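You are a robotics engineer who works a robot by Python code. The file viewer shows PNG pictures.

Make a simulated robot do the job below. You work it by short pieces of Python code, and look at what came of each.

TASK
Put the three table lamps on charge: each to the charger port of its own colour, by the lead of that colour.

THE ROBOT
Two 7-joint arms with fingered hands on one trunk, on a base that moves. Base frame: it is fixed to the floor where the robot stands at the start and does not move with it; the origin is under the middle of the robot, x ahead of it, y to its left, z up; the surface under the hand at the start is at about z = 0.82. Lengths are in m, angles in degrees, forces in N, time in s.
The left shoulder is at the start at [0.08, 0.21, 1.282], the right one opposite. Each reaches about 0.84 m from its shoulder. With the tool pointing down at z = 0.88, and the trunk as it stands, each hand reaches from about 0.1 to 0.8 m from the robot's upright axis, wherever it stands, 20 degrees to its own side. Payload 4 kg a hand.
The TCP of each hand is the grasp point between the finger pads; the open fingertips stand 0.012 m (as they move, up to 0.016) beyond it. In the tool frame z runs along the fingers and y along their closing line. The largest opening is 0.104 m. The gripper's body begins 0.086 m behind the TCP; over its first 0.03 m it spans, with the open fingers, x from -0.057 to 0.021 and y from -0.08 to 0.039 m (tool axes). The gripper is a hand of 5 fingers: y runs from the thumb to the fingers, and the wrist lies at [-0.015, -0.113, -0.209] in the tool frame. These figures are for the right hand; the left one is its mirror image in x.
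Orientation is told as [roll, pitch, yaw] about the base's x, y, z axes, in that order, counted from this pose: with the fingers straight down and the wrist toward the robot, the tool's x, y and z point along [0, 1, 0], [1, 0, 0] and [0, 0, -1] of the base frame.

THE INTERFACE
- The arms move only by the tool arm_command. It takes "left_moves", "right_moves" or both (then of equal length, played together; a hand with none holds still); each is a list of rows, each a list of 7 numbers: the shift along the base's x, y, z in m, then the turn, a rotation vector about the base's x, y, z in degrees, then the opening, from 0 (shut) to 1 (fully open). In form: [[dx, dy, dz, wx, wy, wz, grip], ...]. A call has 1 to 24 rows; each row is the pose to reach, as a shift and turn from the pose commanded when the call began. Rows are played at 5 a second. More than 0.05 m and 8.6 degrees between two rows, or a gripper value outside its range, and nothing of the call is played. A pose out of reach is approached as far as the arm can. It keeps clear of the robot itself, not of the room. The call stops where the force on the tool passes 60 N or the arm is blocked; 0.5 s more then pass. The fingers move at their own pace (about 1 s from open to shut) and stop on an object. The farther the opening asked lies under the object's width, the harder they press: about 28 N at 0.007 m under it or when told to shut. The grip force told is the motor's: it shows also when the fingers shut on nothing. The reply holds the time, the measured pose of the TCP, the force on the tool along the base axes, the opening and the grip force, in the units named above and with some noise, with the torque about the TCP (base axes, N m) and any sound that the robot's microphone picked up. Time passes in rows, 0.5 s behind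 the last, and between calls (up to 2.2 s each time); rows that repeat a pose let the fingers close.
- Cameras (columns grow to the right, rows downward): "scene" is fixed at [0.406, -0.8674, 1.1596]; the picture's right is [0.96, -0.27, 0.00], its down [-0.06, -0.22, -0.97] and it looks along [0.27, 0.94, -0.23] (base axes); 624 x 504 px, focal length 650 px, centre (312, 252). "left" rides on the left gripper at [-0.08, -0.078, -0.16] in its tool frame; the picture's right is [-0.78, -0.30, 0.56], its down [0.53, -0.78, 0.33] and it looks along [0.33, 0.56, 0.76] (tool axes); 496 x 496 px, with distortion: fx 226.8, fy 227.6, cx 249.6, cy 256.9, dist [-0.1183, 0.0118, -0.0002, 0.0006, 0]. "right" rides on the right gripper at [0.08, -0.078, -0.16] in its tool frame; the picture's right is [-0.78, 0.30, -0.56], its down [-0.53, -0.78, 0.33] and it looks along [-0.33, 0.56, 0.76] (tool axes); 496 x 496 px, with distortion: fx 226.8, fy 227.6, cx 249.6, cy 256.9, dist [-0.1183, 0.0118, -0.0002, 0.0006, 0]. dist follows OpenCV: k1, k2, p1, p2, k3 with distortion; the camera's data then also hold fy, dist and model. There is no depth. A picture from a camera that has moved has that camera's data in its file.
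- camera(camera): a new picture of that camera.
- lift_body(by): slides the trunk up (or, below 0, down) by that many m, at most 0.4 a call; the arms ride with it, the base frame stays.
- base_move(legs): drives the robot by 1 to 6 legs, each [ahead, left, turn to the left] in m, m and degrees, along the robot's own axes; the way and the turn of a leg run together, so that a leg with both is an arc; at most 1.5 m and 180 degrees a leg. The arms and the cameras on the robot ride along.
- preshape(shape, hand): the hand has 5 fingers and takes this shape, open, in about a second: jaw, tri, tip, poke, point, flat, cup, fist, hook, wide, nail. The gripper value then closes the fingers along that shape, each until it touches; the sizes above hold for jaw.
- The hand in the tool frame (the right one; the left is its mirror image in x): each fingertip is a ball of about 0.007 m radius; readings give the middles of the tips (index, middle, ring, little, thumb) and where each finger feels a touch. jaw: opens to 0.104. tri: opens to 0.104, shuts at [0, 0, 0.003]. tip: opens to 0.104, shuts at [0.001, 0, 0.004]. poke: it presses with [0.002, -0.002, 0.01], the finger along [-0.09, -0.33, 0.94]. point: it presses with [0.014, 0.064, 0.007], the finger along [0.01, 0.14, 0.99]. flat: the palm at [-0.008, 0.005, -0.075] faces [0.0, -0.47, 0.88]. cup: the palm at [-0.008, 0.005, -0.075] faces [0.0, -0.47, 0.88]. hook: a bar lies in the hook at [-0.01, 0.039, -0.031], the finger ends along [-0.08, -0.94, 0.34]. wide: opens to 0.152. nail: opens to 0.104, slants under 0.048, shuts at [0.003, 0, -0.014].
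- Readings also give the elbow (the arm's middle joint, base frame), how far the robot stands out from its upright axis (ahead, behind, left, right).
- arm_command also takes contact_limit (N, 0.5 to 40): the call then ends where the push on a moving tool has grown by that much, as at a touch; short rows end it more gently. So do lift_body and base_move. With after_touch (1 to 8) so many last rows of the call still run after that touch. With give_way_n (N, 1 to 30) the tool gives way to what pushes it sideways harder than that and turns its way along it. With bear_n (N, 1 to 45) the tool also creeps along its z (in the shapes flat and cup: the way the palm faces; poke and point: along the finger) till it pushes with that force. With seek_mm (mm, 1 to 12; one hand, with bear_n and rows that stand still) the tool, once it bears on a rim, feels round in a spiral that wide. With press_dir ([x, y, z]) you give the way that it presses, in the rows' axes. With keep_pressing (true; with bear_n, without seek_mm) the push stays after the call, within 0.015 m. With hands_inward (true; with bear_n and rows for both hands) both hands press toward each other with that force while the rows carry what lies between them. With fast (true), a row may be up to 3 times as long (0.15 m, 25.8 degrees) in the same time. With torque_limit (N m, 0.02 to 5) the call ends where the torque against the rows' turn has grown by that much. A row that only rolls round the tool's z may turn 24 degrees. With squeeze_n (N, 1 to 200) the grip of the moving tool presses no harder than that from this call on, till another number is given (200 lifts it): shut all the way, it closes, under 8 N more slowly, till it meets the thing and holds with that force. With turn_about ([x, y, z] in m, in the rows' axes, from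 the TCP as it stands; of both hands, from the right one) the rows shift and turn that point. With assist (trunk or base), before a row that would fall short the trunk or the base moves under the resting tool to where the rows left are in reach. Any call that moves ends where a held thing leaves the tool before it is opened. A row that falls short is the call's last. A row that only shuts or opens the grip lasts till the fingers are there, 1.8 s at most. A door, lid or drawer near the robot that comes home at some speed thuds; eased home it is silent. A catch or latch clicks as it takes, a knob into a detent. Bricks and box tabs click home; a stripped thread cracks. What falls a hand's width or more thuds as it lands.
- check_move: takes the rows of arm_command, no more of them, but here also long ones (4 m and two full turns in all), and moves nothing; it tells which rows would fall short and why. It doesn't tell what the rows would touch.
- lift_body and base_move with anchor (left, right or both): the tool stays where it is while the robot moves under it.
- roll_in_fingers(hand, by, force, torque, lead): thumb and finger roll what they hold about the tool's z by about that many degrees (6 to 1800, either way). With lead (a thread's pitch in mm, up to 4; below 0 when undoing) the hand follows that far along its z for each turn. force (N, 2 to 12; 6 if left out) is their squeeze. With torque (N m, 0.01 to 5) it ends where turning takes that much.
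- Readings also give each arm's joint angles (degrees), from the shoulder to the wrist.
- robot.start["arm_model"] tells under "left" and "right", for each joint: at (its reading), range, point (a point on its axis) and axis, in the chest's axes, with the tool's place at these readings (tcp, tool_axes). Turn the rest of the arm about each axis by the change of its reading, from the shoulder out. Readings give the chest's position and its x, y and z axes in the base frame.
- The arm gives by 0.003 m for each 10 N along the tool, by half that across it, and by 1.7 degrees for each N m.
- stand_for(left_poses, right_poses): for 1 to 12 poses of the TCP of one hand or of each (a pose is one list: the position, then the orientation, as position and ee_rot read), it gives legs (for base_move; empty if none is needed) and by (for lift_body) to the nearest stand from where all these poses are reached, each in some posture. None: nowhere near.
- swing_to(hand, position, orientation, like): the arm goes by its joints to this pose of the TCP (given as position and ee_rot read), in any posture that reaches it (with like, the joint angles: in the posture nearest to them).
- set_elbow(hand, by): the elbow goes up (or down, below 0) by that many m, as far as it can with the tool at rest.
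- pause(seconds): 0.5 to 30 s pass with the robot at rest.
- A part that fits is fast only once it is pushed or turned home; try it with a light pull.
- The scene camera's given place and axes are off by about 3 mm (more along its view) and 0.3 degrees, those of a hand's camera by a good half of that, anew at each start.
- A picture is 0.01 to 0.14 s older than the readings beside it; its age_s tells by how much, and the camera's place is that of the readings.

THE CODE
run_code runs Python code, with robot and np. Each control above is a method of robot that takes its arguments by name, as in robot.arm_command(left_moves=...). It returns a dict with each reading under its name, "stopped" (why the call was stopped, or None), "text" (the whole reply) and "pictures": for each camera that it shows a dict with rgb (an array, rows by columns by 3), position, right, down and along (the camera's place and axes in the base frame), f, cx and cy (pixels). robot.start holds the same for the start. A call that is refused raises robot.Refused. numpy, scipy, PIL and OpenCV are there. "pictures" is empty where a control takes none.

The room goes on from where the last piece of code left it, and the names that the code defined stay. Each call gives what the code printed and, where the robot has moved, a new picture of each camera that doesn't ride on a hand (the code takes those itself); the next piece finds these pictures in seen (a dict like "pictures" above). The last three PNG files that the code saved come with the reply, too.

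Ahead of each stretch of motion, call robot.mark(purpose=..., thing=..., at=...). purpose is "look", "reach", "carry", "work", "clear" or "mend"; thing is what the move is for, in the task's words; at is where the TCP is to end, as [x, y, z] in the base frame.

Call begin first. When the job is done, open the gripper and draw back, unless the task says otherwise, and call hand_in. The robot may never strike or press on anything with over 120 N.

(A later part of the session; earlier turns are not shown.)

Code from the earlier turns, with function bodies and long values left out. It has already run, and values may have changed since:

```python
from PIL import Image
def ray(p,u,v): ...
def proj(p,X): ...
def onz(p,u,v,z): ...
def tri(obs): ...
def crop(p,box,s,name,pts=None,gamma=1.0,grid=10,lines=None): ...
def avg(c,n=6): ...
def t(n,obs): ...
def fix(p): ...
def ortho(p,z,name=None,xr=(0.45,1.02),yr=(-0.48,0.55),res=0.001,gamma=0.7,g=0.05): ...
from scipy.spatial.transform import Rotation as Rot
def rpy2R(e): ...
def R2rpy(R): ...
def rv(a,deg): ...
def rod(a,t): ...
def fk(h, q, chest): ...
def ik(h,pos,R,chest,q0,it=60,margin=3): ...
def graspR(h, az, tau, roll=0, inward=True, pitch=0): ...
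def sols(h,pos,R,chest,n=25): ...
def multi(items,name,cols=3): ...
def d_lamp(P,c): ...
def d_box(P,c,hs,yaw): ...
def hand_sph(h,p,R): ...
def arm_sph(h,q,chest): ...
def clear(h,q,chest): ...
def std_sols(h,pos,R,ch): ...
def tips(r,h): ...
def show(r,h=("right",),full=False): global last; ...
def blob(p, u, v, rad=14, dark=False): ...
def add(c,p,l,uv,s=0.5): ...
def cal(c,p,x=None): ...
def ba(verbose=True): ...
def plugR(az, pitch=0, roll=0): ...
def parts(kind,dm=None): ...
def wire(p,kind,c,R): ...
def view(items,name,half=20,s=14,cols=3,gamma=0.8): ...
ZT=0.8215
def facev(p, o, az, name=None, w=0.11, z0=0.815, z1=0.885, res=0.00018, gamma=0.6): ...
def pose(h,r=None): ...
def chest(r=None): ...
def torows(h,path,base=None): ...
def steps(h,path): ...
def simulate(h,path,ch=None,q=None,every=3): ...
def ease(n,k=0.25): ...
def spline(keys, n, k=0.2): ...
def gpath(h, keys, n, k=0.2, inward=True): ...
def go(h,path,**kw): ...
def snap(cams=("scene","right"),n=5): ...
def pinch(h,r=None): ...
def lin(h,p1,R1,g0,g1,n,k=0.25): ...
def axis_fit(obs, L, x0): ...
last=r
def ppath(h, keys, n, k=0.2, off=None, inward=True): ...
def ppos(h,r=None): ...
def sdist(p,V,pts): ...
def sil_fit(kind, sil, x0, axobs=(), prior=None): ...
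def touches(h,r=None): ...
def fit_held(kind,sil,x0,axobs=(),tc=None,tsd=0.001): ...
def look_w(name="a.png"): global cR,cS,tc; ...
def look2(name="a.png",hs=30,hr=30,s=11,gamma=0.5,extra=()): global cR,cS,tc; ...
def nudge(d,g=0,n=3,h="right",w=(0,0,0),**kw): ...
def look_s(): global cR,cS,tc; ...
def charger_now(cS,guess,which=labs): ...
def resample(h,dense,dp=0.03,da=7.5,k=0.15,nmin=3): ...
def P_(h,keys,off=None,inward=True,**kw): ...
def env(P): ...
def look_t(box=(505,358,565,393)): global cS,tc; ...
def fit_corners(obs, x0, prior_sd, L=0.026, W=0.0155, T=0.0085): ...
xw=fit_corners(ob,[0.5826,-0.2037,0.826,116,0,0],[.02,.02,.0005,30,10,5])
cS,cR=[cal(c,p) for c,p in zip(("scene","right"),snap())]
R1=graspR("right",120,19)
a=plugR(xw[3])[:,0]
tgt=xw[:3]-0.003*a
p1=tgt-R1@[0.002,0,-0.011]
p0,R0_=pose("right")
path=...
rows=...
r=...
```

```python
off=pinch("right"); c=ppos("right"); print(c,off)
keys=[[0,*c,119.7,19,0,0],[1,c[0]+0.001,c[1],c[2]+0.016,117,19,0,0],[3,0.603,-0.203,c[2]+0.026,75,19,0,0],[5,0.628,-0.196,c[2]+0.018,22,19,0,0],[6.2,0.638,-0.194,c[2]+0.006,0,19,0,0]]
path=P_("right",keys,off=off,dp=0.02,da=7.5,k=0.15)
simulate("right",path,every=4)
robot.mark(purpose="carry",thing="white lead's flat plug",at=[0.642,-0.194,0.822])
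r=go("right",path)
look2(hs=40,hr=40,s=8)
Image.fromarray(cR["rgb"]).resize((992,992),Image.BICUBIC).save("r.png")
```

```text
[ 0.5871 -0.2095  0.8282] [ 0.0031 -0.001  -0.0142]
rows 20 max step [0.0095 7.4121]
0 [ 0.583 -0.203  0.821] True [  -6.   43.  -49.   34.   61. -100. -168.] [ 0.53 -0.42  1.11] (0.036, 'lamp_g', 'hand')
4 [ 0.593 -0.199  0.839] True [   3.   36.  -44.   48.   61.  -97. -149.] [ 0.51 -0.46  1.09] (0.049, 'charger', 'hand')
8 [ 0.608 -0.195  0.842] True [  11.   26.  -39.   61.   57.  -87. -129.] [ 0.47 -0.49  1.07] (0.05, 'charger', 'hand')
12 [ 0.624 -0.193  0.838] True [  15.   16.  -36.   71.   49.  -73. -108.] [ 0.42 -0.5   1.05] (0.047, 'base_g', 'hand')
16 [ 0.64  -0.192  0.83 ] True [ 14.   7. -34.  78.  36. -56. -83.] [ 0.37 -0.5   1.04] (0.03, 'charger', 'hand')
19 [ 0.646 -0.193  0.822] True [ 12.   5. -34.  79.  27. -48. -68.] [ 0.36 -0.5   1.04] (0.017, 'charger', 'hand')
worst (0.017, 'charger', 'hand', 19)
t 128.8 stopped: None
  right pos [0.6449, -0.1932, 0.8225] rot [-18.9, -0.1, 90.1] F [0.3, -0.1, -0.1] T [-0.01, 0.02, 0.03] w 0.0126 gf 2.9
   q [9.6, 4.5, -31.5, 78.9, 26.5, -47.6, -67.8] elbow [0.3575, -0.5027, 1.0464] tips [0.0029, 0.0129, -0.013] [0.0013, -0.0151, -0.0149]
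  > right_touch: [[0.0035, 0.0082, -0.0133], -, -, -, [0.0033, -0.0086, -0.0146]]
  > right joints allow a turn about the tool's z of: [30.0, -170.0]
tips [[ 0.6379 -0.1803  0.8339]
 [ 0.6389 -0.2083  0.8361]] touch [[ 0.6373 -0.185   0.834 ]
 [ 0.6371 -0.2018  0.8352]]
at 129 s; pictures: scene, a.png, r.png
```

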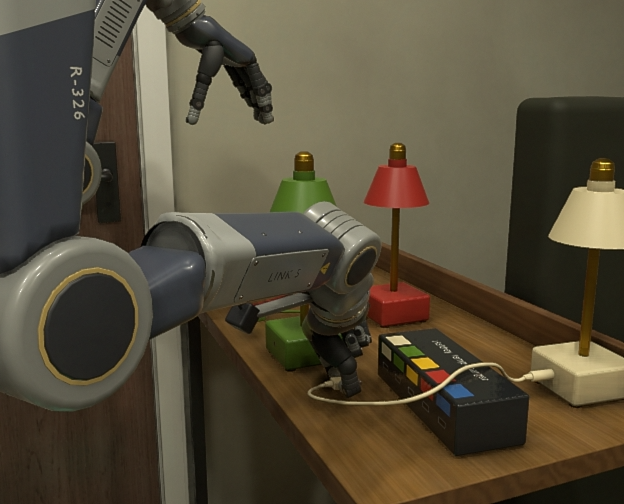

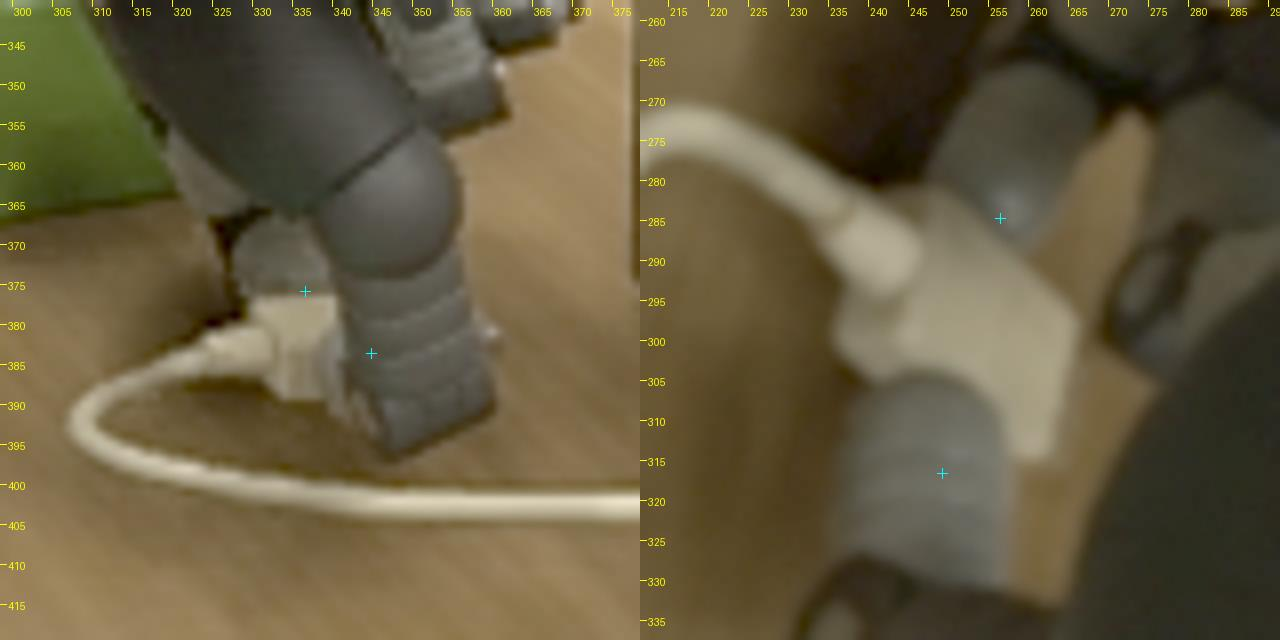

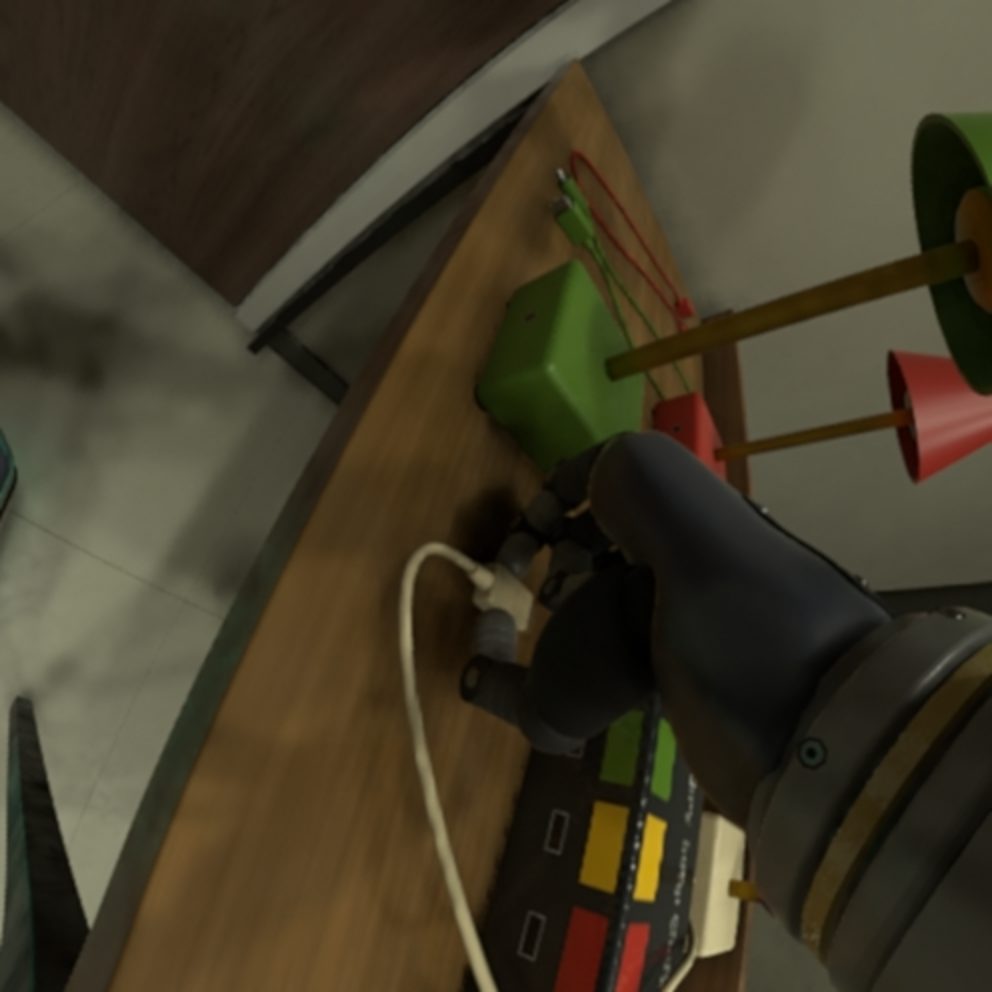

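```python
cS,cR=[cal(c,p) for c,p in zip(("scene","right"),snap(n=12))]
multi([(cS,(318,368,368,402),14,dict(gamma=0.6)),(cR,(225,274,275,324),14,dict(gamma=0.6))],"a.png",2)
```

```text
at 129 s; pictures: a.png
```

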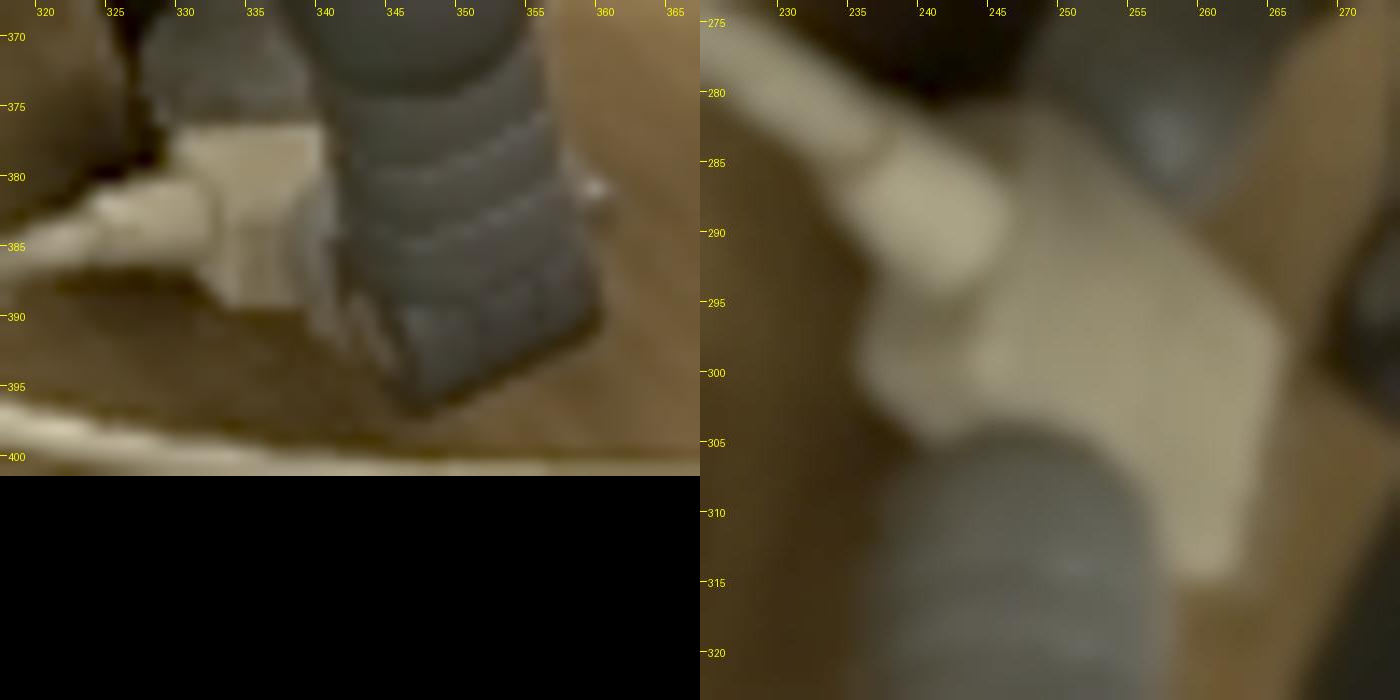

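```python
ob=[(cR,(1,1,1),266.3,297.3),(cR,(1,-1,1),262.5,314.8),(cR,(-1,-1,1),243.5,300.5),(cR,(-1,1,1),248.8,281),(cR,(-1,-1,-1),235.3,301),(cS,(-1,1,1),329.5,376.5),(cS,(-1,-1,-1),333.3,389.6)]
x=fit_corners(ob,[0.642,-0.194,0.831,0,0,0],[.02,.02,.02,30,30,30])
R=plugR(*x[3:]); print("tips in plug",((tips(last,"right")[[0,4]]-x[:3])@R*1000).round(1))
multi([(cS,(318,368,368,402),14,dict(gamma=0.6,lines=wire(cS,"flat",x[:3],R))),(cR,(225,274,275,324),14,dict(gamma=0.6,lines=wire(cR,"flat",x[:3],R)))],"a.png",2)
facev(cR,(0.696,-0.266),0,"b.png",res=0.00016)
facev(cS,(0.696,-0.266),0,"c.png",res=0.00016)
charger_now(cS,np.array([-0.041,0,0]),["lab_w","lab_g","lab_y"])
```

```text
fit [ 0.64   -0.1922  0.8316  3.609  -0.1493 -0.3148] res [ 0.2  0.1 -0.1 -0.2  0.2 -0.3  0.2  1.  -0.2 -0.4 -0.7  0.7  0.3 -0.5
 -0.   0.   0.   0.  -0.  -0. ] sd [0.0004 0.0003 0.0004 0.6983 0.8314 1.3189]
tips in plug [[ -1.4  12.    2.4]
 [ -2.2 -16.1   4.5]]
shifts mm [[-42.7, -1.0], [-42.9, -0.9], [-42.1, -0.7]]
at 129 s; pictures: a.png, b.png, c.png
```

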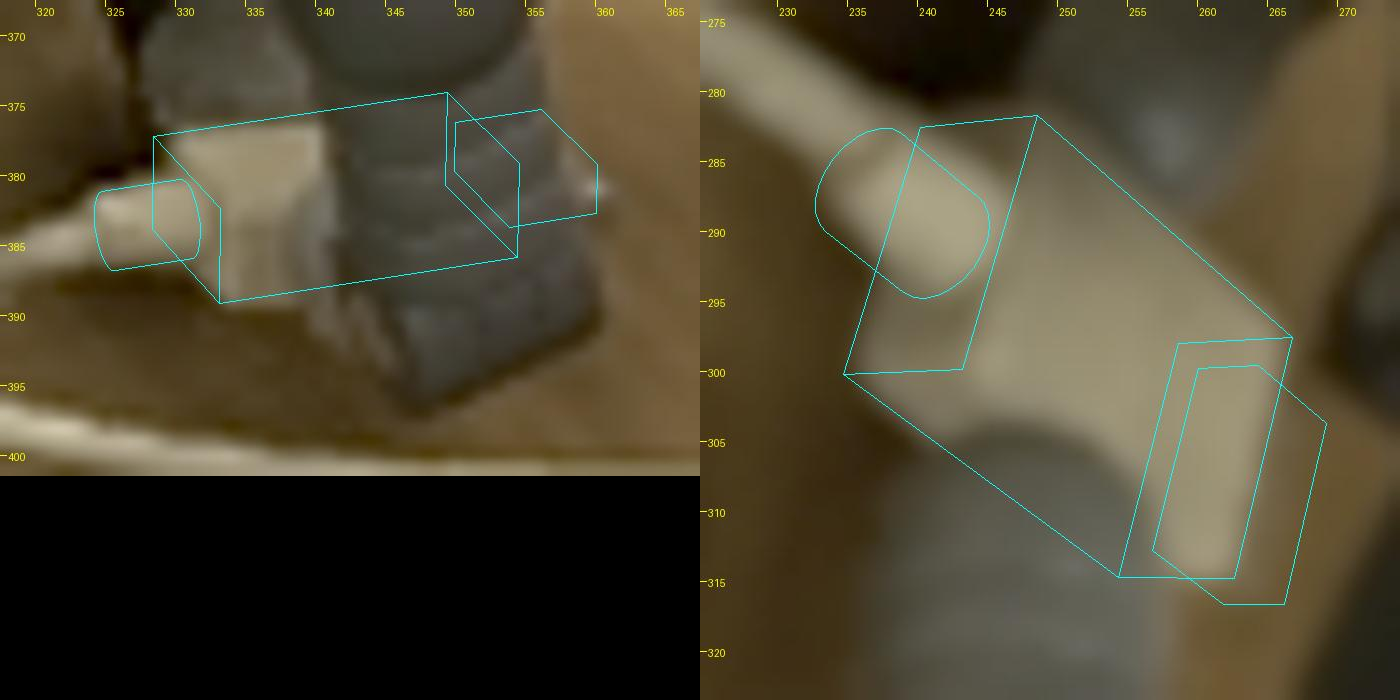

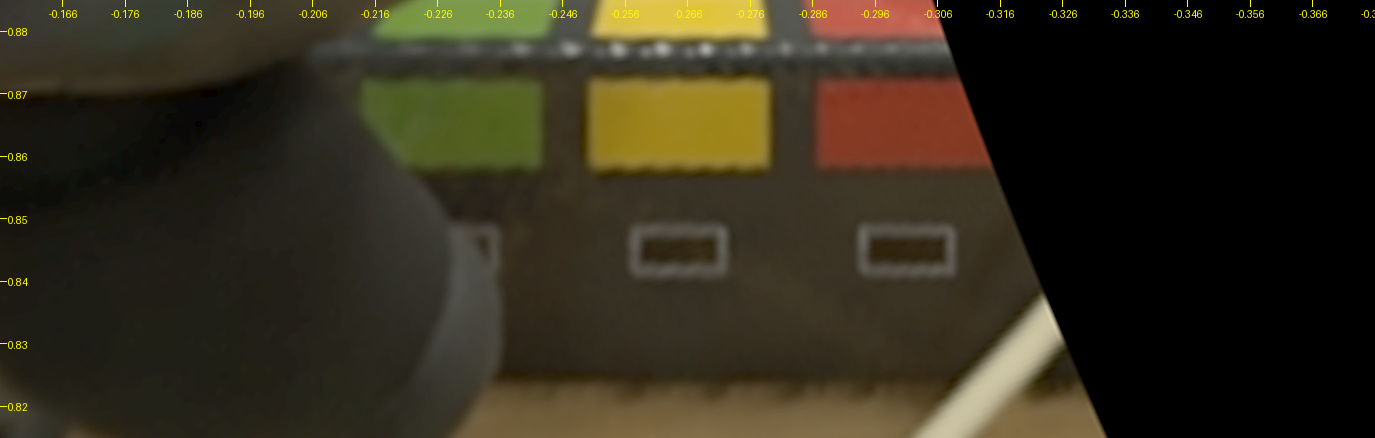

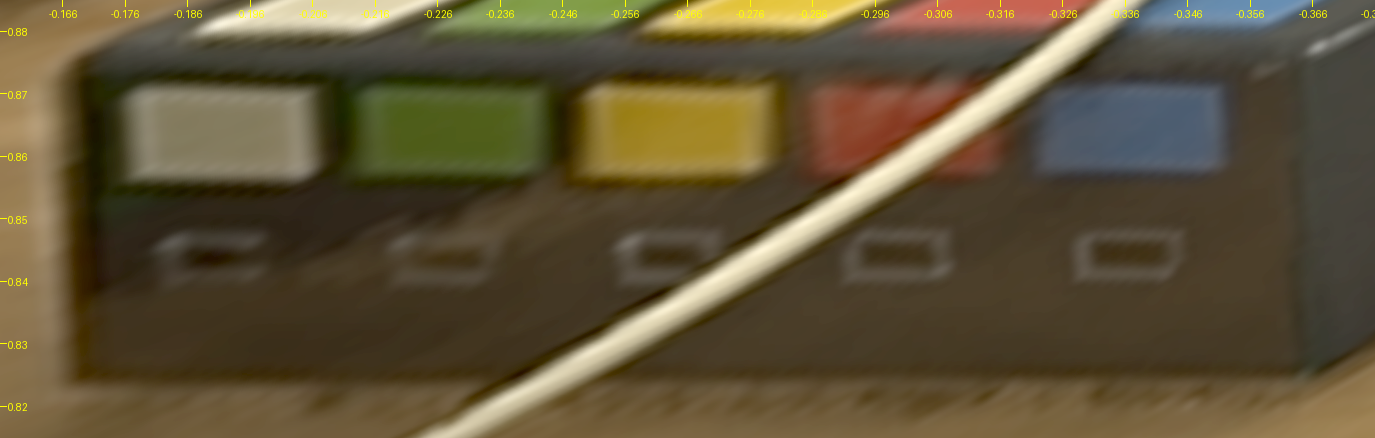

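```python
def fv_uv(p,y,z,x=0.696): return proj(p,[x,y,z])[0]
PT={}
for n,(yr,zr),(ys,zs) in (("y",(-0.2647,0.8448),(-0.2632,0.8438)),("r",(-0.3011,0.8448),(-0.2995,0.8442))):
    X,e=tri([(cR,*fv_uv(cR,yr,zr)),(cS,*fv_uv(cS,ys,zs))]); PT[n]=X; print(n,X,e)
def ony(p,u,v,y):
    o,d=ray(p,u,v); return o+d*(y-o[1])/d[1]
p0,R0_=pose("right"); c=ppos("right")
for nm,uv in (("ring f",(362,354)),("ring r",(351,357)),("lit f",(368,343)),("lit r",(360,346))):
    for y in (-0.2,-0.18,-0.165):
        X=ony(cS,*uv,y); print(nm,y,((X-c)*1000).round(),"tool",((X-p0)@R0_*1000).round())
multi([(cS,(295,300,395,405),9,dict(gamma=0.55,pts=proj(cS,tips(last,"right"))))],"a.png",1)
```

```text
y [ 0.6954 -0.2648  0.8449] [0.3, 0.3]
r [ 0.6953 -0.301   0.8451] [0.1, 0.1]
ring f -0.2 [24. -6. 32.] tool [-31.  -7. -36.]
ring f -0.18 [32. 14. 23.] tool [-35.  13. -26.]
ring f -0.165 [37. 29. 17.] tool [-39.  28. -18.]
ring r -0.2 [10. -6. 30.] tool [-17.  -7. -39.]
ring r -0.18 [18. 14. 21.] tool [-21.  13. -28.]
ring r -0.165 [23. 29. 14.] tool [-24.  28. -20.]
lit f -0.2 [31. -6. 45.] tool [-42.  -7. -46.]
lit f -0.18 [39. 14. 36.] tool [-47.  13. -36.]
lit f -0.165 [45. 29. 30.] tool [-50.  28. -28.]
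lit r -0.2 [21. -6. 42.] tool [-32.  -7. -47.]
lit r -0.18 [29. 14. 34.] tool [-36.  13. -37.]
lit r -0.165 [34. 29. 27.] tool [-39.  28. -29.]
at 129 s; pictures: a.png
```

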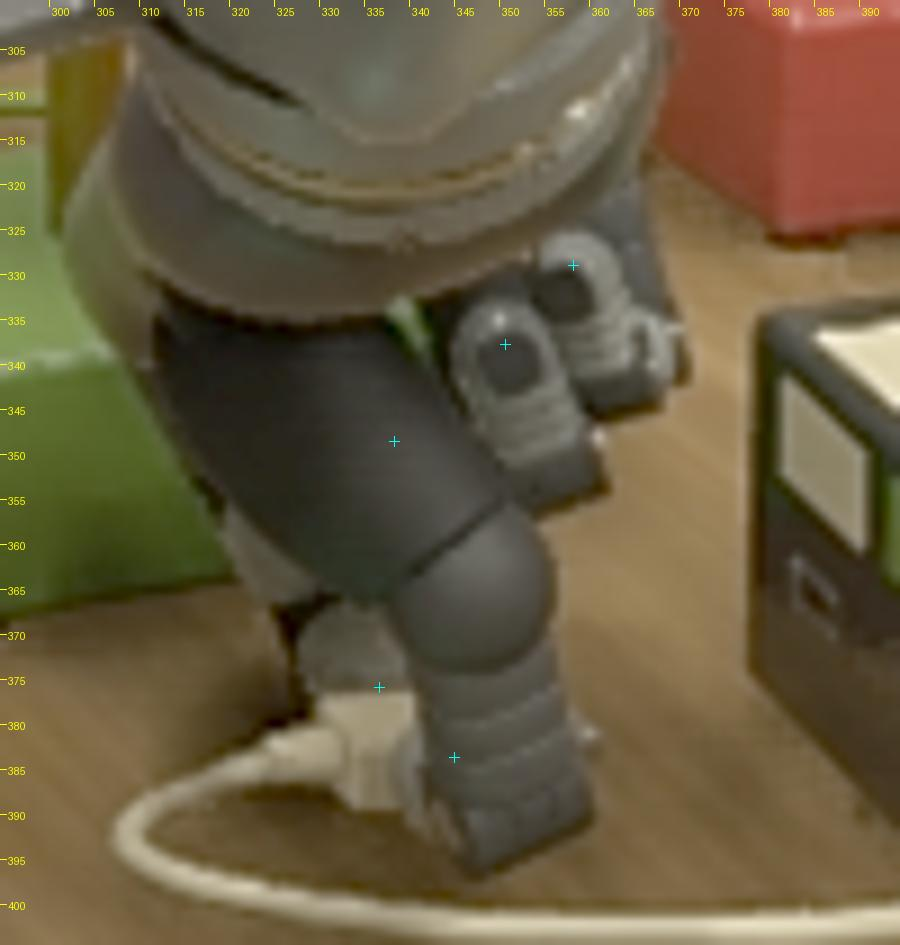

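```python
robot.mark(purpose="carry",thing="white lead's flat plug",at=[0.645,-0.193,0.816])
rows=[[0,0,-0.003,0,0,0,0],[0,0,-0.006,0,0,0,0],[0,0,-0.009,0,0,0,0]]
r=robot.arm_command(right_moves=rows,contact_limit=2.0); show(r); print(tips(r,"right")[[0,4]])
c=ppos("right"); off=np.array([0.0025,-0.0005,-0.0145])
keys=[[0,*c,0,19,0,0.2],[0.25,c[0],c[1]+0.001,c[2]+0.0015,0.5,21,0,0.21],[1,c[0]-0.002,c[1]+0.0015,c[2]+0.003,2,46,2,0.22]]
path=P_("right",keys,off=off,dp=0.02,da=7.5,k=0.15)
p0,R0_=pose("right"); path=[(p0,R0_,0.2)]+path
simulate("right",path,every=2)
```

```text
t 129.9 stopped: stopped in row 3 (right hand): the force on the tool changed by as much as was asked; the commanded pose now lies on the row's line, as far along as the tool got
  right pos [0.644, -0.1938, 0.8161] rot [-18.9, -0.1, 90.1] F [-0.1, 0.4, 1.0] T [0.0, 0.04, 0.02] w 0.0126 gf 3.1
   q [9.6, 4.6, -31.4, 77.8, 27.0, -46.7, -68.4] elbow [0.3599, -0.4989, 1.0429] tips [0.0029, 0.013, -0.0144] [0.0013, -0.0151, -0.0149]
  > right_touch: [[0.0017, 0.0075, -0.0112], -, -, -, [0.0021, -0.0085, -0.0144]]
  > right joints allow a turn about the tool's z of: [30.0, -160.0]
  > stopped in row 3 (right hand): the force on the tool changed by as much as was asked; the commanded pose now lies on the row's line, as far along as the tool got
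[[ 0.6366 -0.1808  0.8288]
 [ 0.638  -0.2089  0.8297]]
rows 5 max step [0.0029 6.3704]
0 [ 0.644 -0.194  0.816] True [ 10.   4. -31.  78.  27. -47. -69.] [ 0.36 -0.5   1.04] (0.017, 'charger', 'hand')
2 [ 0.646 -0.193  0.82 ] True [ 10.  -1. -32.  81.  22. -37. -74.] [ 0.33 -0.5   1.04] (0.029, 'charger', 'hand')
4 [ 0.647 -0.192  0.823] True [  9.  -7. -31.  80.  19. -22. -82.] [ 0.3  -0.51  1.05] (0.026, 'table', 'hand')
5 [ 0.647 -0.192  0.824] True [  8.  -9. -31.  79.  19. -16. -85.] [ 0.29 -0.51  1.05] (0.023, 'table', 'hand')
worst (0.017, 'charger', 'hand', 0)
at 130 s; pictures: scene
```

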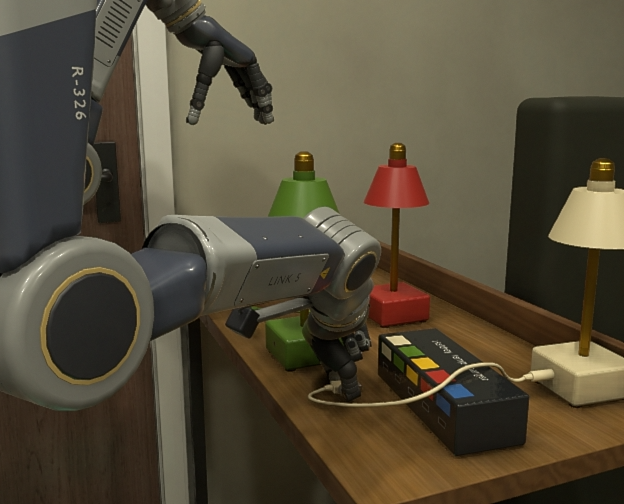

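```python
robot.mark(purpose="reach",thing="white lead's flat plug",at=[0.647,-0.192,0.824])
r=go("right",path)
look2(hs=30,hr=30,s=11,gamma=0.6)
```

```text
t 132.2 stopped: None
  right pos [0.6472, -0.1896, 0.8238] rot [-46.1, -1.8, 92.0] F [0.7, -1.4, 0.5] T [-0.01, 0.04, 0.01] w 0.0232 gf 0.1
   q [7.8, -8.2, -30.9, 79.4, 17.2, -15.9, -82.9] elbow [0.2937, -0.5107, 1.0506] tips [0.0024, 0.0191, -0.0124] [0.0017, -0.0198, -0.0151]
  > right joints allow a turn about the tool's z of: [310.0, -200.0]
tips [[ 0.6359 -0.1711  0.8313]
 [ 0.6358 -0.2101  0.8324]] touch []
at 132 s; pictures: scene, a.png
```

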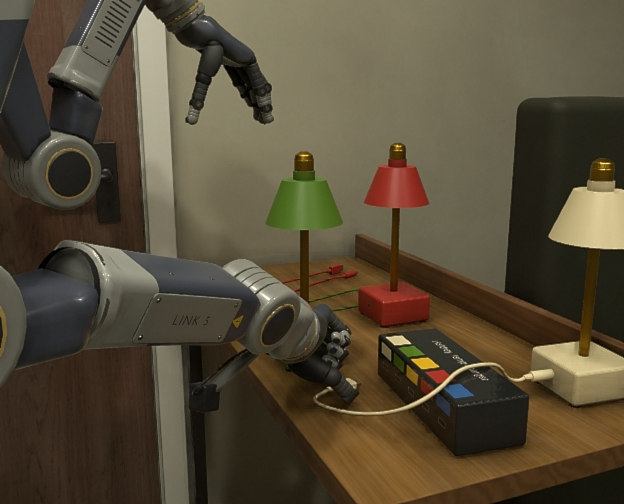

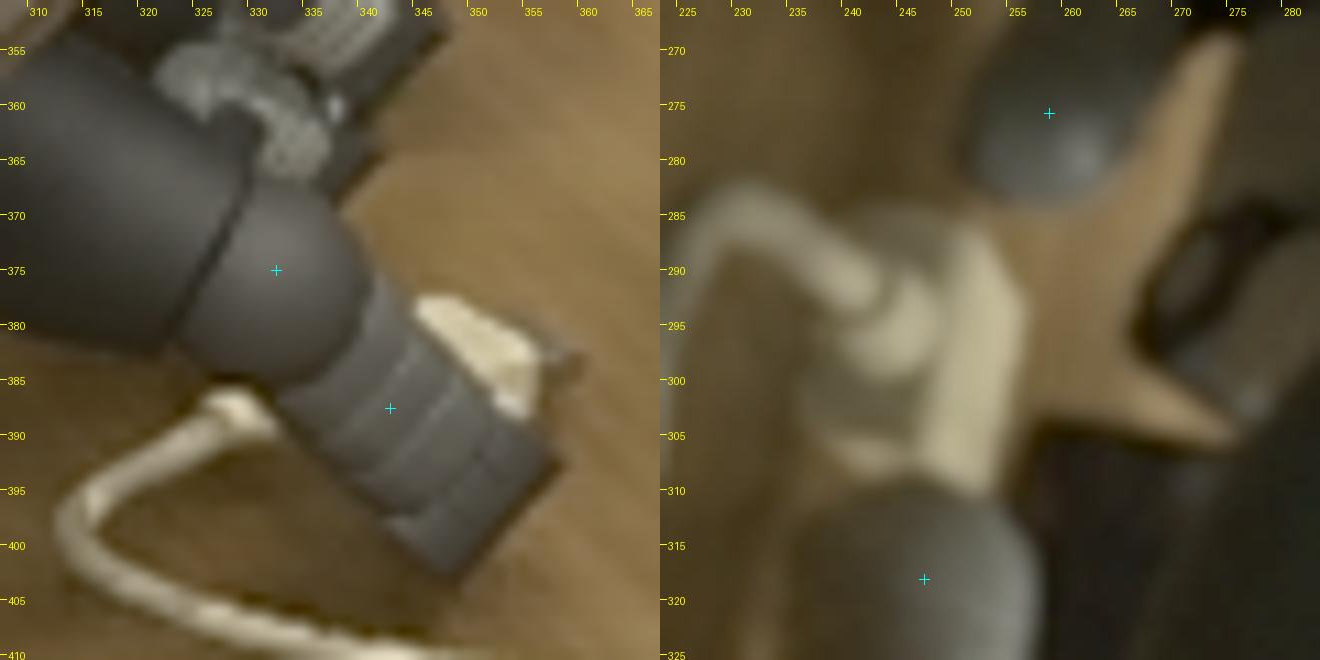

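```python
ob=[(cR,(1,1,1),256.8,293),(cR,(1,-1,1),253.5,310.8),(cR,(-1,-1,1),247,306.5),(cR,(-1,1,1),250.8,285.5),(cR,(-1,-1,-1),236,304),(cS,(1,1,1),347.5,377.3),(cS,(1,-1,1),356.2,382),(cS,(1,-1,-1),355.7,388.6)]
x=fit_corners(ob,[0.64,-0.194,0.826,10,0,0],[.02,.02,.002,30,30,30])
R=plugR(*x[3:]); print("tips in plug",((tips(last,"right")[[0,4]]-x[:3])@R*1000).round(1))
multi([(cS,(318,368,368,402),14,dict(gamma=0.6,lines=wire(cS,"flat",x[:3],R))),(cR,(225,274,275,324),14,dict(gamma=0.6,lines=wire(cR,"flat",x[:3],R)))],"a.png",2)
```

```text
fit [ 0.6428 -0.1903  0.8254 19.0152 -0.2892 -0.8078] res [-0.1  0.2 -0.2 -0.2 -0.2 -0.6 -0.   0.7  0.2  0.   0.2  0.1 -0.4 -0.3
 -0.  -0.3  0.1  0.1 -0.1  0.1 -0.  -0. ] sd [0.0004 0.0003 0.0002 0.6543 0.6003 0.9927]
tips in plug [[ -0.3  20.3   6.2]
 [-13.1 -16.6   6.7]]
at 132 s; pictures: a.png
```

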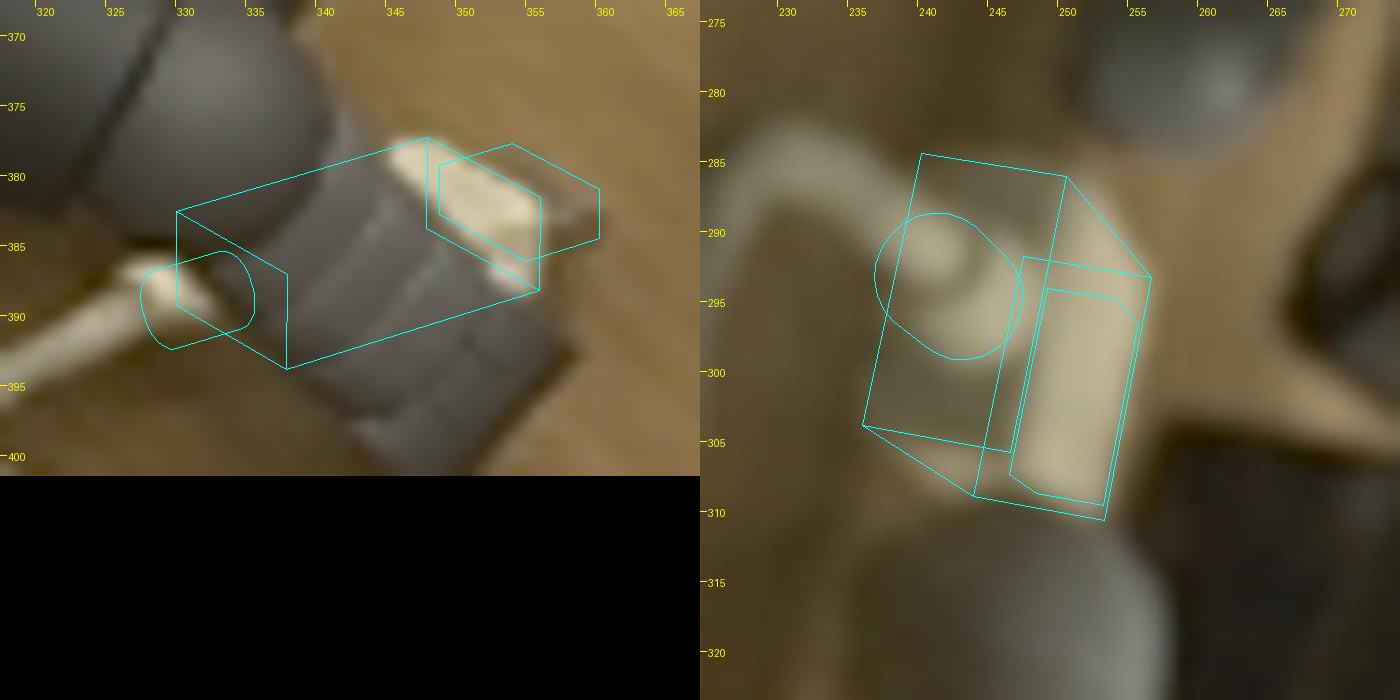

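```python
c=ppos("right"); off=pinch("right")
tg=x[:3]-0.0035*R[:,0]
keys=[[0,*c,2,46,2,0.22],[1,tg[0],tg[1],0.8312,19,46,2.5,0.23]]
path=P_("right",keys,off=off,dp=0.02,da=6,k=0.15)
p1,R1,g=path[-1]; path+=[(p1+[0,0,-0.003],R1,g),(p1+[0,0,-0.006],R1,g)]
r=go("right",path,contact_limit=3)
look2(hs=30,hr=30,s=11,gamma=0.6)
```

```text
rows 4 max step [0.0012 4.9321]
t 134.2 stopped: stopped in row 6 (right hand): the force on the tool changed by as much as was asked; the commanded pose now lies on the row's line, as far along as the tool got
  right pos [0.652, -0.189, 0.8194] rot [-46.0, -2.1, 109.1] F [-0.1, 0.0, 0.9] T [-0.03, 0.01, -0.02] w 0.0243 gf 0.0
   q [-1.7, -4.3, -13.4, 76.4, 56.7, -32.8, -130.2] elbow [0.3122, -0.5097, 1.0452] tips [0.0023, 0.0195, -0.0122] [0.0017, -0.0198, -0.0151]
  > right_touch: [-, -, -, -, [0.008, -0.0143, -0.0075]]
  > right joints allow a turn about the tool's z of: [20.0, -230.0]
  > stopped in row 6 (right hand): the force on the tool changed by as much as was asked; the commanded pose now lies on the row's line, as far along as the tool got
tips [[ 0.6359 -0.1742  0.8269]
 [ 0.6472 -0.212   0.8279]] touch [[ 0.6463 -0.2061  0.8183]]
at 134 s; pictures: scene, a.png
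```

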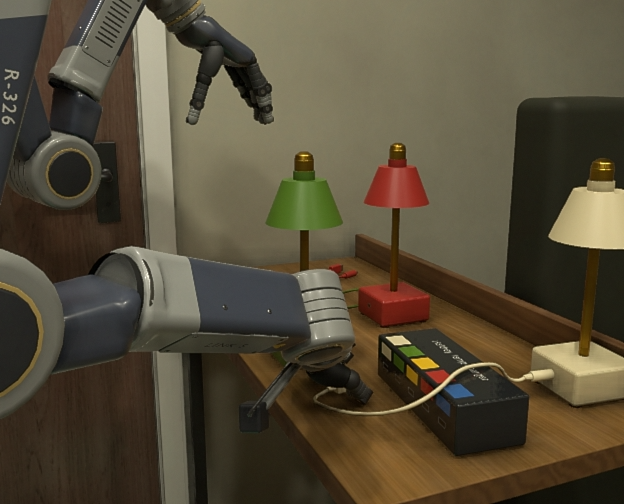

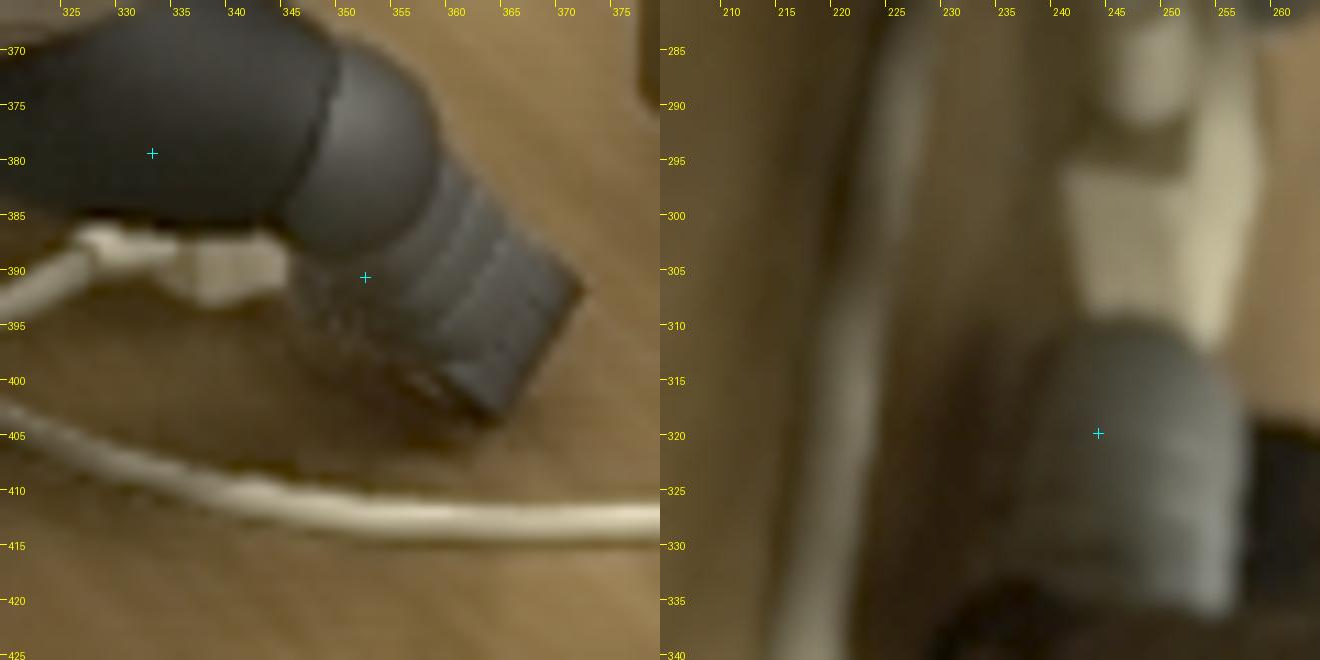

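```python
d=[-0.0018,0.0,0]
r=robot.arm_command(right_moves=[[*d,0,0,0,0.23],[*d,0,0,0,0.23],[*d,0,0,0,0.0],[*d,0,0,0,0.0]],squeeze_n=7,bear_n=4,press_dir=[0,0,-1]); show(r)
look2(hs=30,hr=30,s=11,gamma=0.6)
```

```text
t 135.7 stopped: None
  right pos [0.6485, -0.1882, 0.8197] rot [-46.0, -2.1, 109.0] F [0.2, 0.2, 2.8] T [-0.01, 0.04, 0.02] w 0.0146 gf 6.3
   q [-1.9, -4.5, -13.6, 76.4, 56.8, -32.4, -130.1] elbow [0.3105, -0.5095, 1.0461] tips [0.0027, 0.0128, -0.0142] [0.0019, -0.0158, -0.0162]
  > right_touch: [[0.0026, 0.0083, -0.009], -, -, -, [0.003, -0.0092, -0.0134]]
  > right joints allow a turn about the tool's z of: [20.0, -230.0]
tips [[ 0.633  -0.1803  0.8281]
 [ 0.6415 -0.2077  0.829 ]] touch [[ 0.638  -0.1832  0.8244]
 [ 0.6405 -0.201   0.8265]]
at 136 s; pictures: scene, a.png
```

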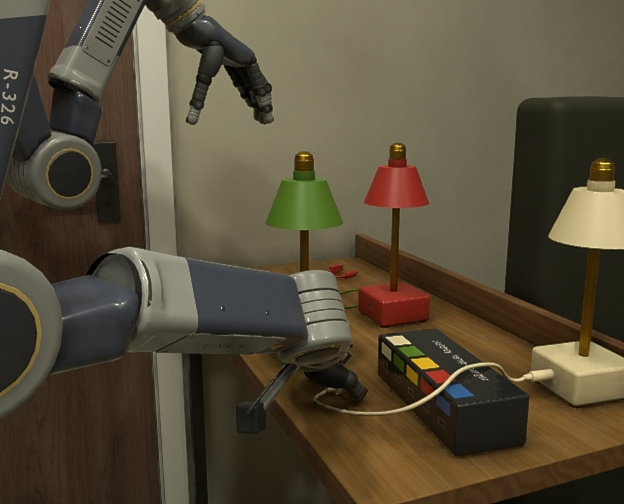

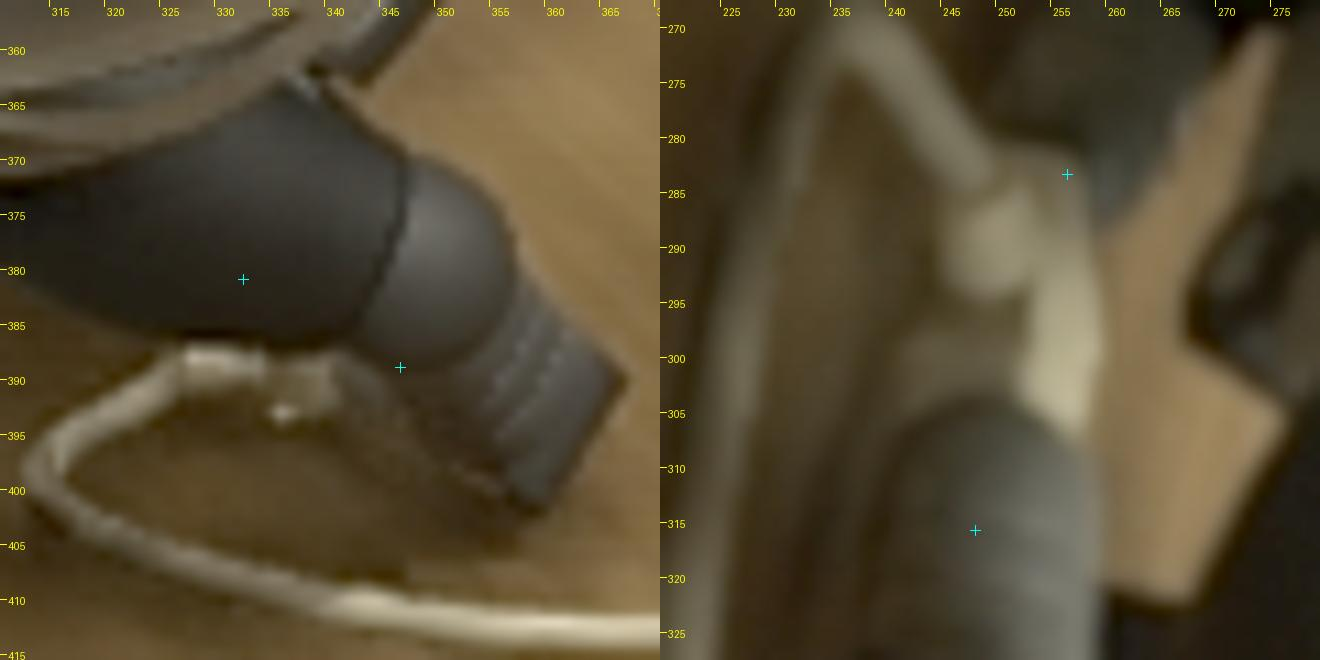

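```python
def armarm(ql,qr,ch):
    Cl,rl,nl=arm_sph("left",ql,ch);Cr,rr,nr=arm_sph("right",qr,ch)
    D=np.linalg.norm(Cl[:,None]-Cr[None],axis=2)-rl[:,None]-rr[None]; i,j=np.unravel_index(D.argmin(),D.shape); return round(float(D.min()),3),nl[i],nr[j]
ch=chest(); qr0=np.array(last["right_joint angles"]); ql0=np.array(last["left_joint angles"])
offR=pinch("right")
for yp in (-0.1924,-0.2286,-0.301):
  Rr=graspR("right",0,46,2.5); qr,ok=ik("right",np.array([0.678,yp,0.847])-Rr@offR,Rr,ch,qr0); print("port",yp,ok,qr.round(),clear("right",qr,ch))
  for rpy in ([0,0,0],[0,0,15],[0,0,-15],[0,0,-30],[0,-10,0],[0,-15,-10],[-10,0,0]):
    Rl=rpy2R(rpy); ql,ok=ik("left",np.array([0.748,max(yp,-0.25),0.887]),Rl,ch,ql0)
    print("  ",rpy,ok,ql.round(),fk("left",ql,ch)[2][3].round(2),clear("left",ql,ch),armarm(ql,qr,ch))
```

```text
port -0.1924 True [ -1.  -2. -22.  77.  16. -19. -77.] (0.021, 'charger', 'hand')
   [0, 0, 0] True [-12.  30. -31.  63.   0. -56.  25.] [ 0.36 -0.07  1.08] (0.02, 'lamp_g', 'fore') (0.025, 'hand', 'hand')
   [0, 0, 15] True [-16.  32. -31.  61. -10. -62.  47.] [ 0.36 -0.08  1.08] (0.037, 'lamp_g', 'wrist') (0.026, 'hand', 'hand')
   [0, 0, -15] True [ -8.  31. -30.  62.  14. -53.   2.] [ 0.36 -0.06  1.08] (-0.0, 'lamp_g', 'fore') (0.025, 'hand', 'hand')
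   [0, 0, -30] True [ -6.  33. -29.  59.  28. -54. -21.] [ 0.37 -0.05  1.08] (-0.022, 'lamp_g', 'fore') (0.027, 'hand', 'hand')
   [0, -10, 0] True [-10.  23. -31.  68.  -9. -46.  30.] [ 0.32 -0.07  1.06] (0.009, 'lamp_g', 'wrist') (0.01, 'hand', 'hand')
   [0, -15, -10] True [ -6.  20. -30.  70.   2. -36.  11.] [ 0.3  -0.06  1.05] (-0.013, 'lamp_g', 'hand') (0.0, 'hand', 'hand')
   [-10, 0, 0] True [ -9.  29. -27.  64.  11. -52.  19.] [ 0.35 -0.06  1.07] (-0.006, 'lamp_g', 'fore') (0.023, 'hand', 'hand')
port -0.2286 True [  2.  -6. -17.  81.  33. -21. -98.] (0.021, 'charger', 'hand')
   [0, 0, 0] True [-16.  33. -32.  61.  -2. -57.  32.] [ 0.37 -0.08  1.08] (0.043, 'lamp_g', 'fore') (0.025, 'hand', 'hand')
   [0, 0, 15] True [-21.  35. -32.  58. -11. -63.  52.] [ 0.38 -0.09  1.09] (0.052, 'charger', 'hand') (0.026, 'hand', 'hand')
   [0, 0, -15] True [-13.  33. -32.  61.  11. -53.   9.] [ 0.37 -0.07  1.08] (0.023, 'lamp_g', 'fore') (0.025, 'hand', 'hand')
   [0, 0, -30] True [-10.  34. -31.  58.  26. -52. -15.] [ 0.37 -0.06  1.09] (0.004, 'lamp_g', 'fore') (0.027, 'hand', 'hand')
   [0, -10, 0] True [-15.  26. -34.  66. -13. -47.  38.] [ 0.33 -0.07  1.07] (0.044, 'lamp_g', 'wrist') (0.01, 'hand', 'hand')
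   [0, -15, -10] True [-10.  22. -33.  68.  -5. -36.  21.] [ 0.31 -0.07  1.06] (0.022, 'lamp_g', 'wrist') (0.0, 'hand', 'hand')
   [-10, 0, 0] True [-13.  30. -29.  62.   8. -52.  26.] [ 0.35 -0.07  1.07] (0.018, 'lamp_g', 'fore') (0.023, 'hand', 'hand')
port -0.301 True [   6.  -12.   -6.   86.   53.  -31. -124.] (0.021, 'charger', 'hand')
   [0, 0, 0] True [-19.  34. -33.  59.  -3. -57.  36.] [ 0.38 -0.08  1.09] (0.052, 'charger', 'hand') (0.032, 'hand', 'hand')
   [0, 0, 15] True [-24.  36. -33.  55. -11. -64.  56.] [ 0.39 -0.1   1.09] (0.052, 'charger', 'hand') (0.028, 'hand', 'hand')
   [0, 0, -15] True [-15.  34. -33.  59.  10. -52.  13.] [ 0.37 -0.07  1.08] (0.035, 'lamp_g', 'fore') (0.038, 'hand', 'hand')
   [0, 0, -30] True [-13.  35. -32.  56.  25. -51. -11.] [ 0.38 -0.07  1.09] (0.015, 'lamp_g', 'fore') (0.045, 'hand', 'hand')
   [0, -10, 0] True [-18.  27. -35.  64. -14. -48.  43.] [ 0.34 -0.08  1.07] (0.055, 'charger', 'hand') (0.021, 'hand', 'hand')
   [0, -15, -10] True [-13.  23. -34.  67.  -8. -37.  27.] [ 0.32 -0.07  1.06] (0.042, 'lamp_g', 'wrist') (0.022, 'hand', 'hand')
   [-10, 0, 0] True [-16.  31. -30.  61.   7. -51.  30.] [ 0.36 -0.07  1.08] (0.034, 'lamp_g', 'fore') (0.038, 'hand', 'hand')
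at 136 s; pictures: none, as the robot has not moved
```

```python
def sim2(pl,pr,ch=None,every=3):
    ch=ch or chest(); ql=np.array(last["left_joint angles"]);qr=np.array(last["right_joint angles"]); W=[(9,),(9,),(9,)]
    n=max(len(pl or []),len(pr or []))
    for i in range(n):
        okl=okr=True
        if pl: ql,okl=ik("left",*pl[min(i,len(pl)-1)][:2],ch,ql)
        if pr: qr,okr=ik("right",*pr[min(i,len(pr)-1)][:2],ch,qr)
        c=[clear("left",ql,ch),clear("right",qr,ch),armarm(ql,qr,ch)]; W=[min(w,k+(i,)) for w,k in zip(W,c)]
        if i%every==0 or i==n-1 or not(okl and okr): print(i,okl,okr,ql.round(),qr.round(),c)
    print("worst",W); return ql,qr
def stretch(h,path,n,first=0):
    # the same path over n rows, begun at row first
    p0,R0_=pose(h); full=[(p0,R0_,path[0][2])]+list(path); m=len(path); out=[]
    for i in range(n):
        s=np.clip((i+1-first)/(n-first),0,1)*m; k=min(int(s),m-1); f=s-k; a,b=full[k],full[k+1]
        out.append((a[0]+(b[0]-a[0])*f,Rot.from_rotvec(Rot.from_matrix(b[1]@a[1].T).as_rotvec()*f).as_matrix()@a[1],a[2]+(b[2]-a[2])*f))
    return out
def go2(pl,pr,**kw):
    r=robot.arm_command(left_moves=torows("left",pl),right_moves=torows("right",pr),**kw); show(r,("left","right")); return r
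pL,RL=pose("left"); print(R2rpy(graspR("left",108,0,0)),R2rpy(graspR("left",102,0,5)))
keys=[[0,*pL,108.1,0,0,1],[1.5,0.56,-0.07,1.137,107,0,0,1],[2.8,0.615,-0.19,1.10,105,0,2,1],[4.2,0.715,-0.208,0.985,103,0,4,1],[5.3,0.752,-0.204,0.899,102,0,5,1]]
pl=P_("left",keys,dp=0.04,k=0.2)
c=ppos("right"); offR=pinch("right")
keys=[[0,*c,19,46,2.5,0],[1,c[0]+0.001,c[1],c[2]+0.010,17,46,2.5,0],[3,0.657,-0.1935,0.8478,0,46,2.5,0]]
pr=P_("right",keys,off=offR,dp=0.007,da=4,k=0.2)
pr=stretch("right",pr,len(pl),first=len(pl)-9)
sim2(pl,pr)
```

```text
[ 0.  0. 18.] [-0.  5. 12.]
rows 17 max step [0.039 1.013]
rows 9 max step [0.0053 3.0366]
0 True True [  27.   31.  -17.  120.   16. -112.    1.] [  -2.   -4.  -14.   76.   57.  -32. -130.] [(0.151, 'lamp_g', 'hand'), (0.019, 'table', 'hand'), (0.3, 'upper', 'upper')]
3 True True [  41.   41.  -54.  127.   24. -112.   34.] [  -2.   -4.  -14.   76.   57.  -32. -130.] [(0.1, 'lamp_g', 'hand'), (0.019, 'table', 'hand'), (0.3, 'upper', 'upper')]
6 True True [  25.   57.  -71.  123.   30. -112.   67.] [  -2.   -4.  -14.   76.   57.  -32. -130.] [(0.08, 'lamp_g', 'hand'), (0.019, 'table', 'hand'), (0.228, 'hand', 'upper')]
9 True True [  11.   57.  -74.  103.   25. -100.   69.] [  -2.   -5.  -14.   78.   55.  -32. -127.] [(0.063, 'lamp_g', 'hand'), (0.027, 'table', 'hand'), (0.159, 'hand', 'wrist')]
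12 True True [  5.  55. -76.  79.  23. -80.  64.] [  -2.   -6.  -17.   80.   42.  -25. -109.] [(0.07, 'lamp_g', 'hand'), (0.036, 'table', 'hand'), (0.101, 'hand', 'hand')]
15 True True [ -1.  52. -76.  60.  23. -64.  62.] [  2.  -5. -25.  80.  17. -19. -79.] [(0.03, 'lamp_g', 'fore'), (0.034, 'base_g', 'hand'), (0.064, 'hand', 'hand')]
16 True True [ -1.  52. -76.  58.  23. -63.  61.] [  3.  -5. -27.  80.  12. -18. -74.] [(0.026, 'lamp_g', 'fore'), (0.034, 'base_g', 'hand'), (0.06, 'hand', 'hand')]
worst [(0.026, 'lamp_g', 'fore', 16), (0.019, 'table', 'hand', 0), (0.06, 'hand', 'hand', 16)]
at 136 s; pictures: none, as the robot has not moved
```

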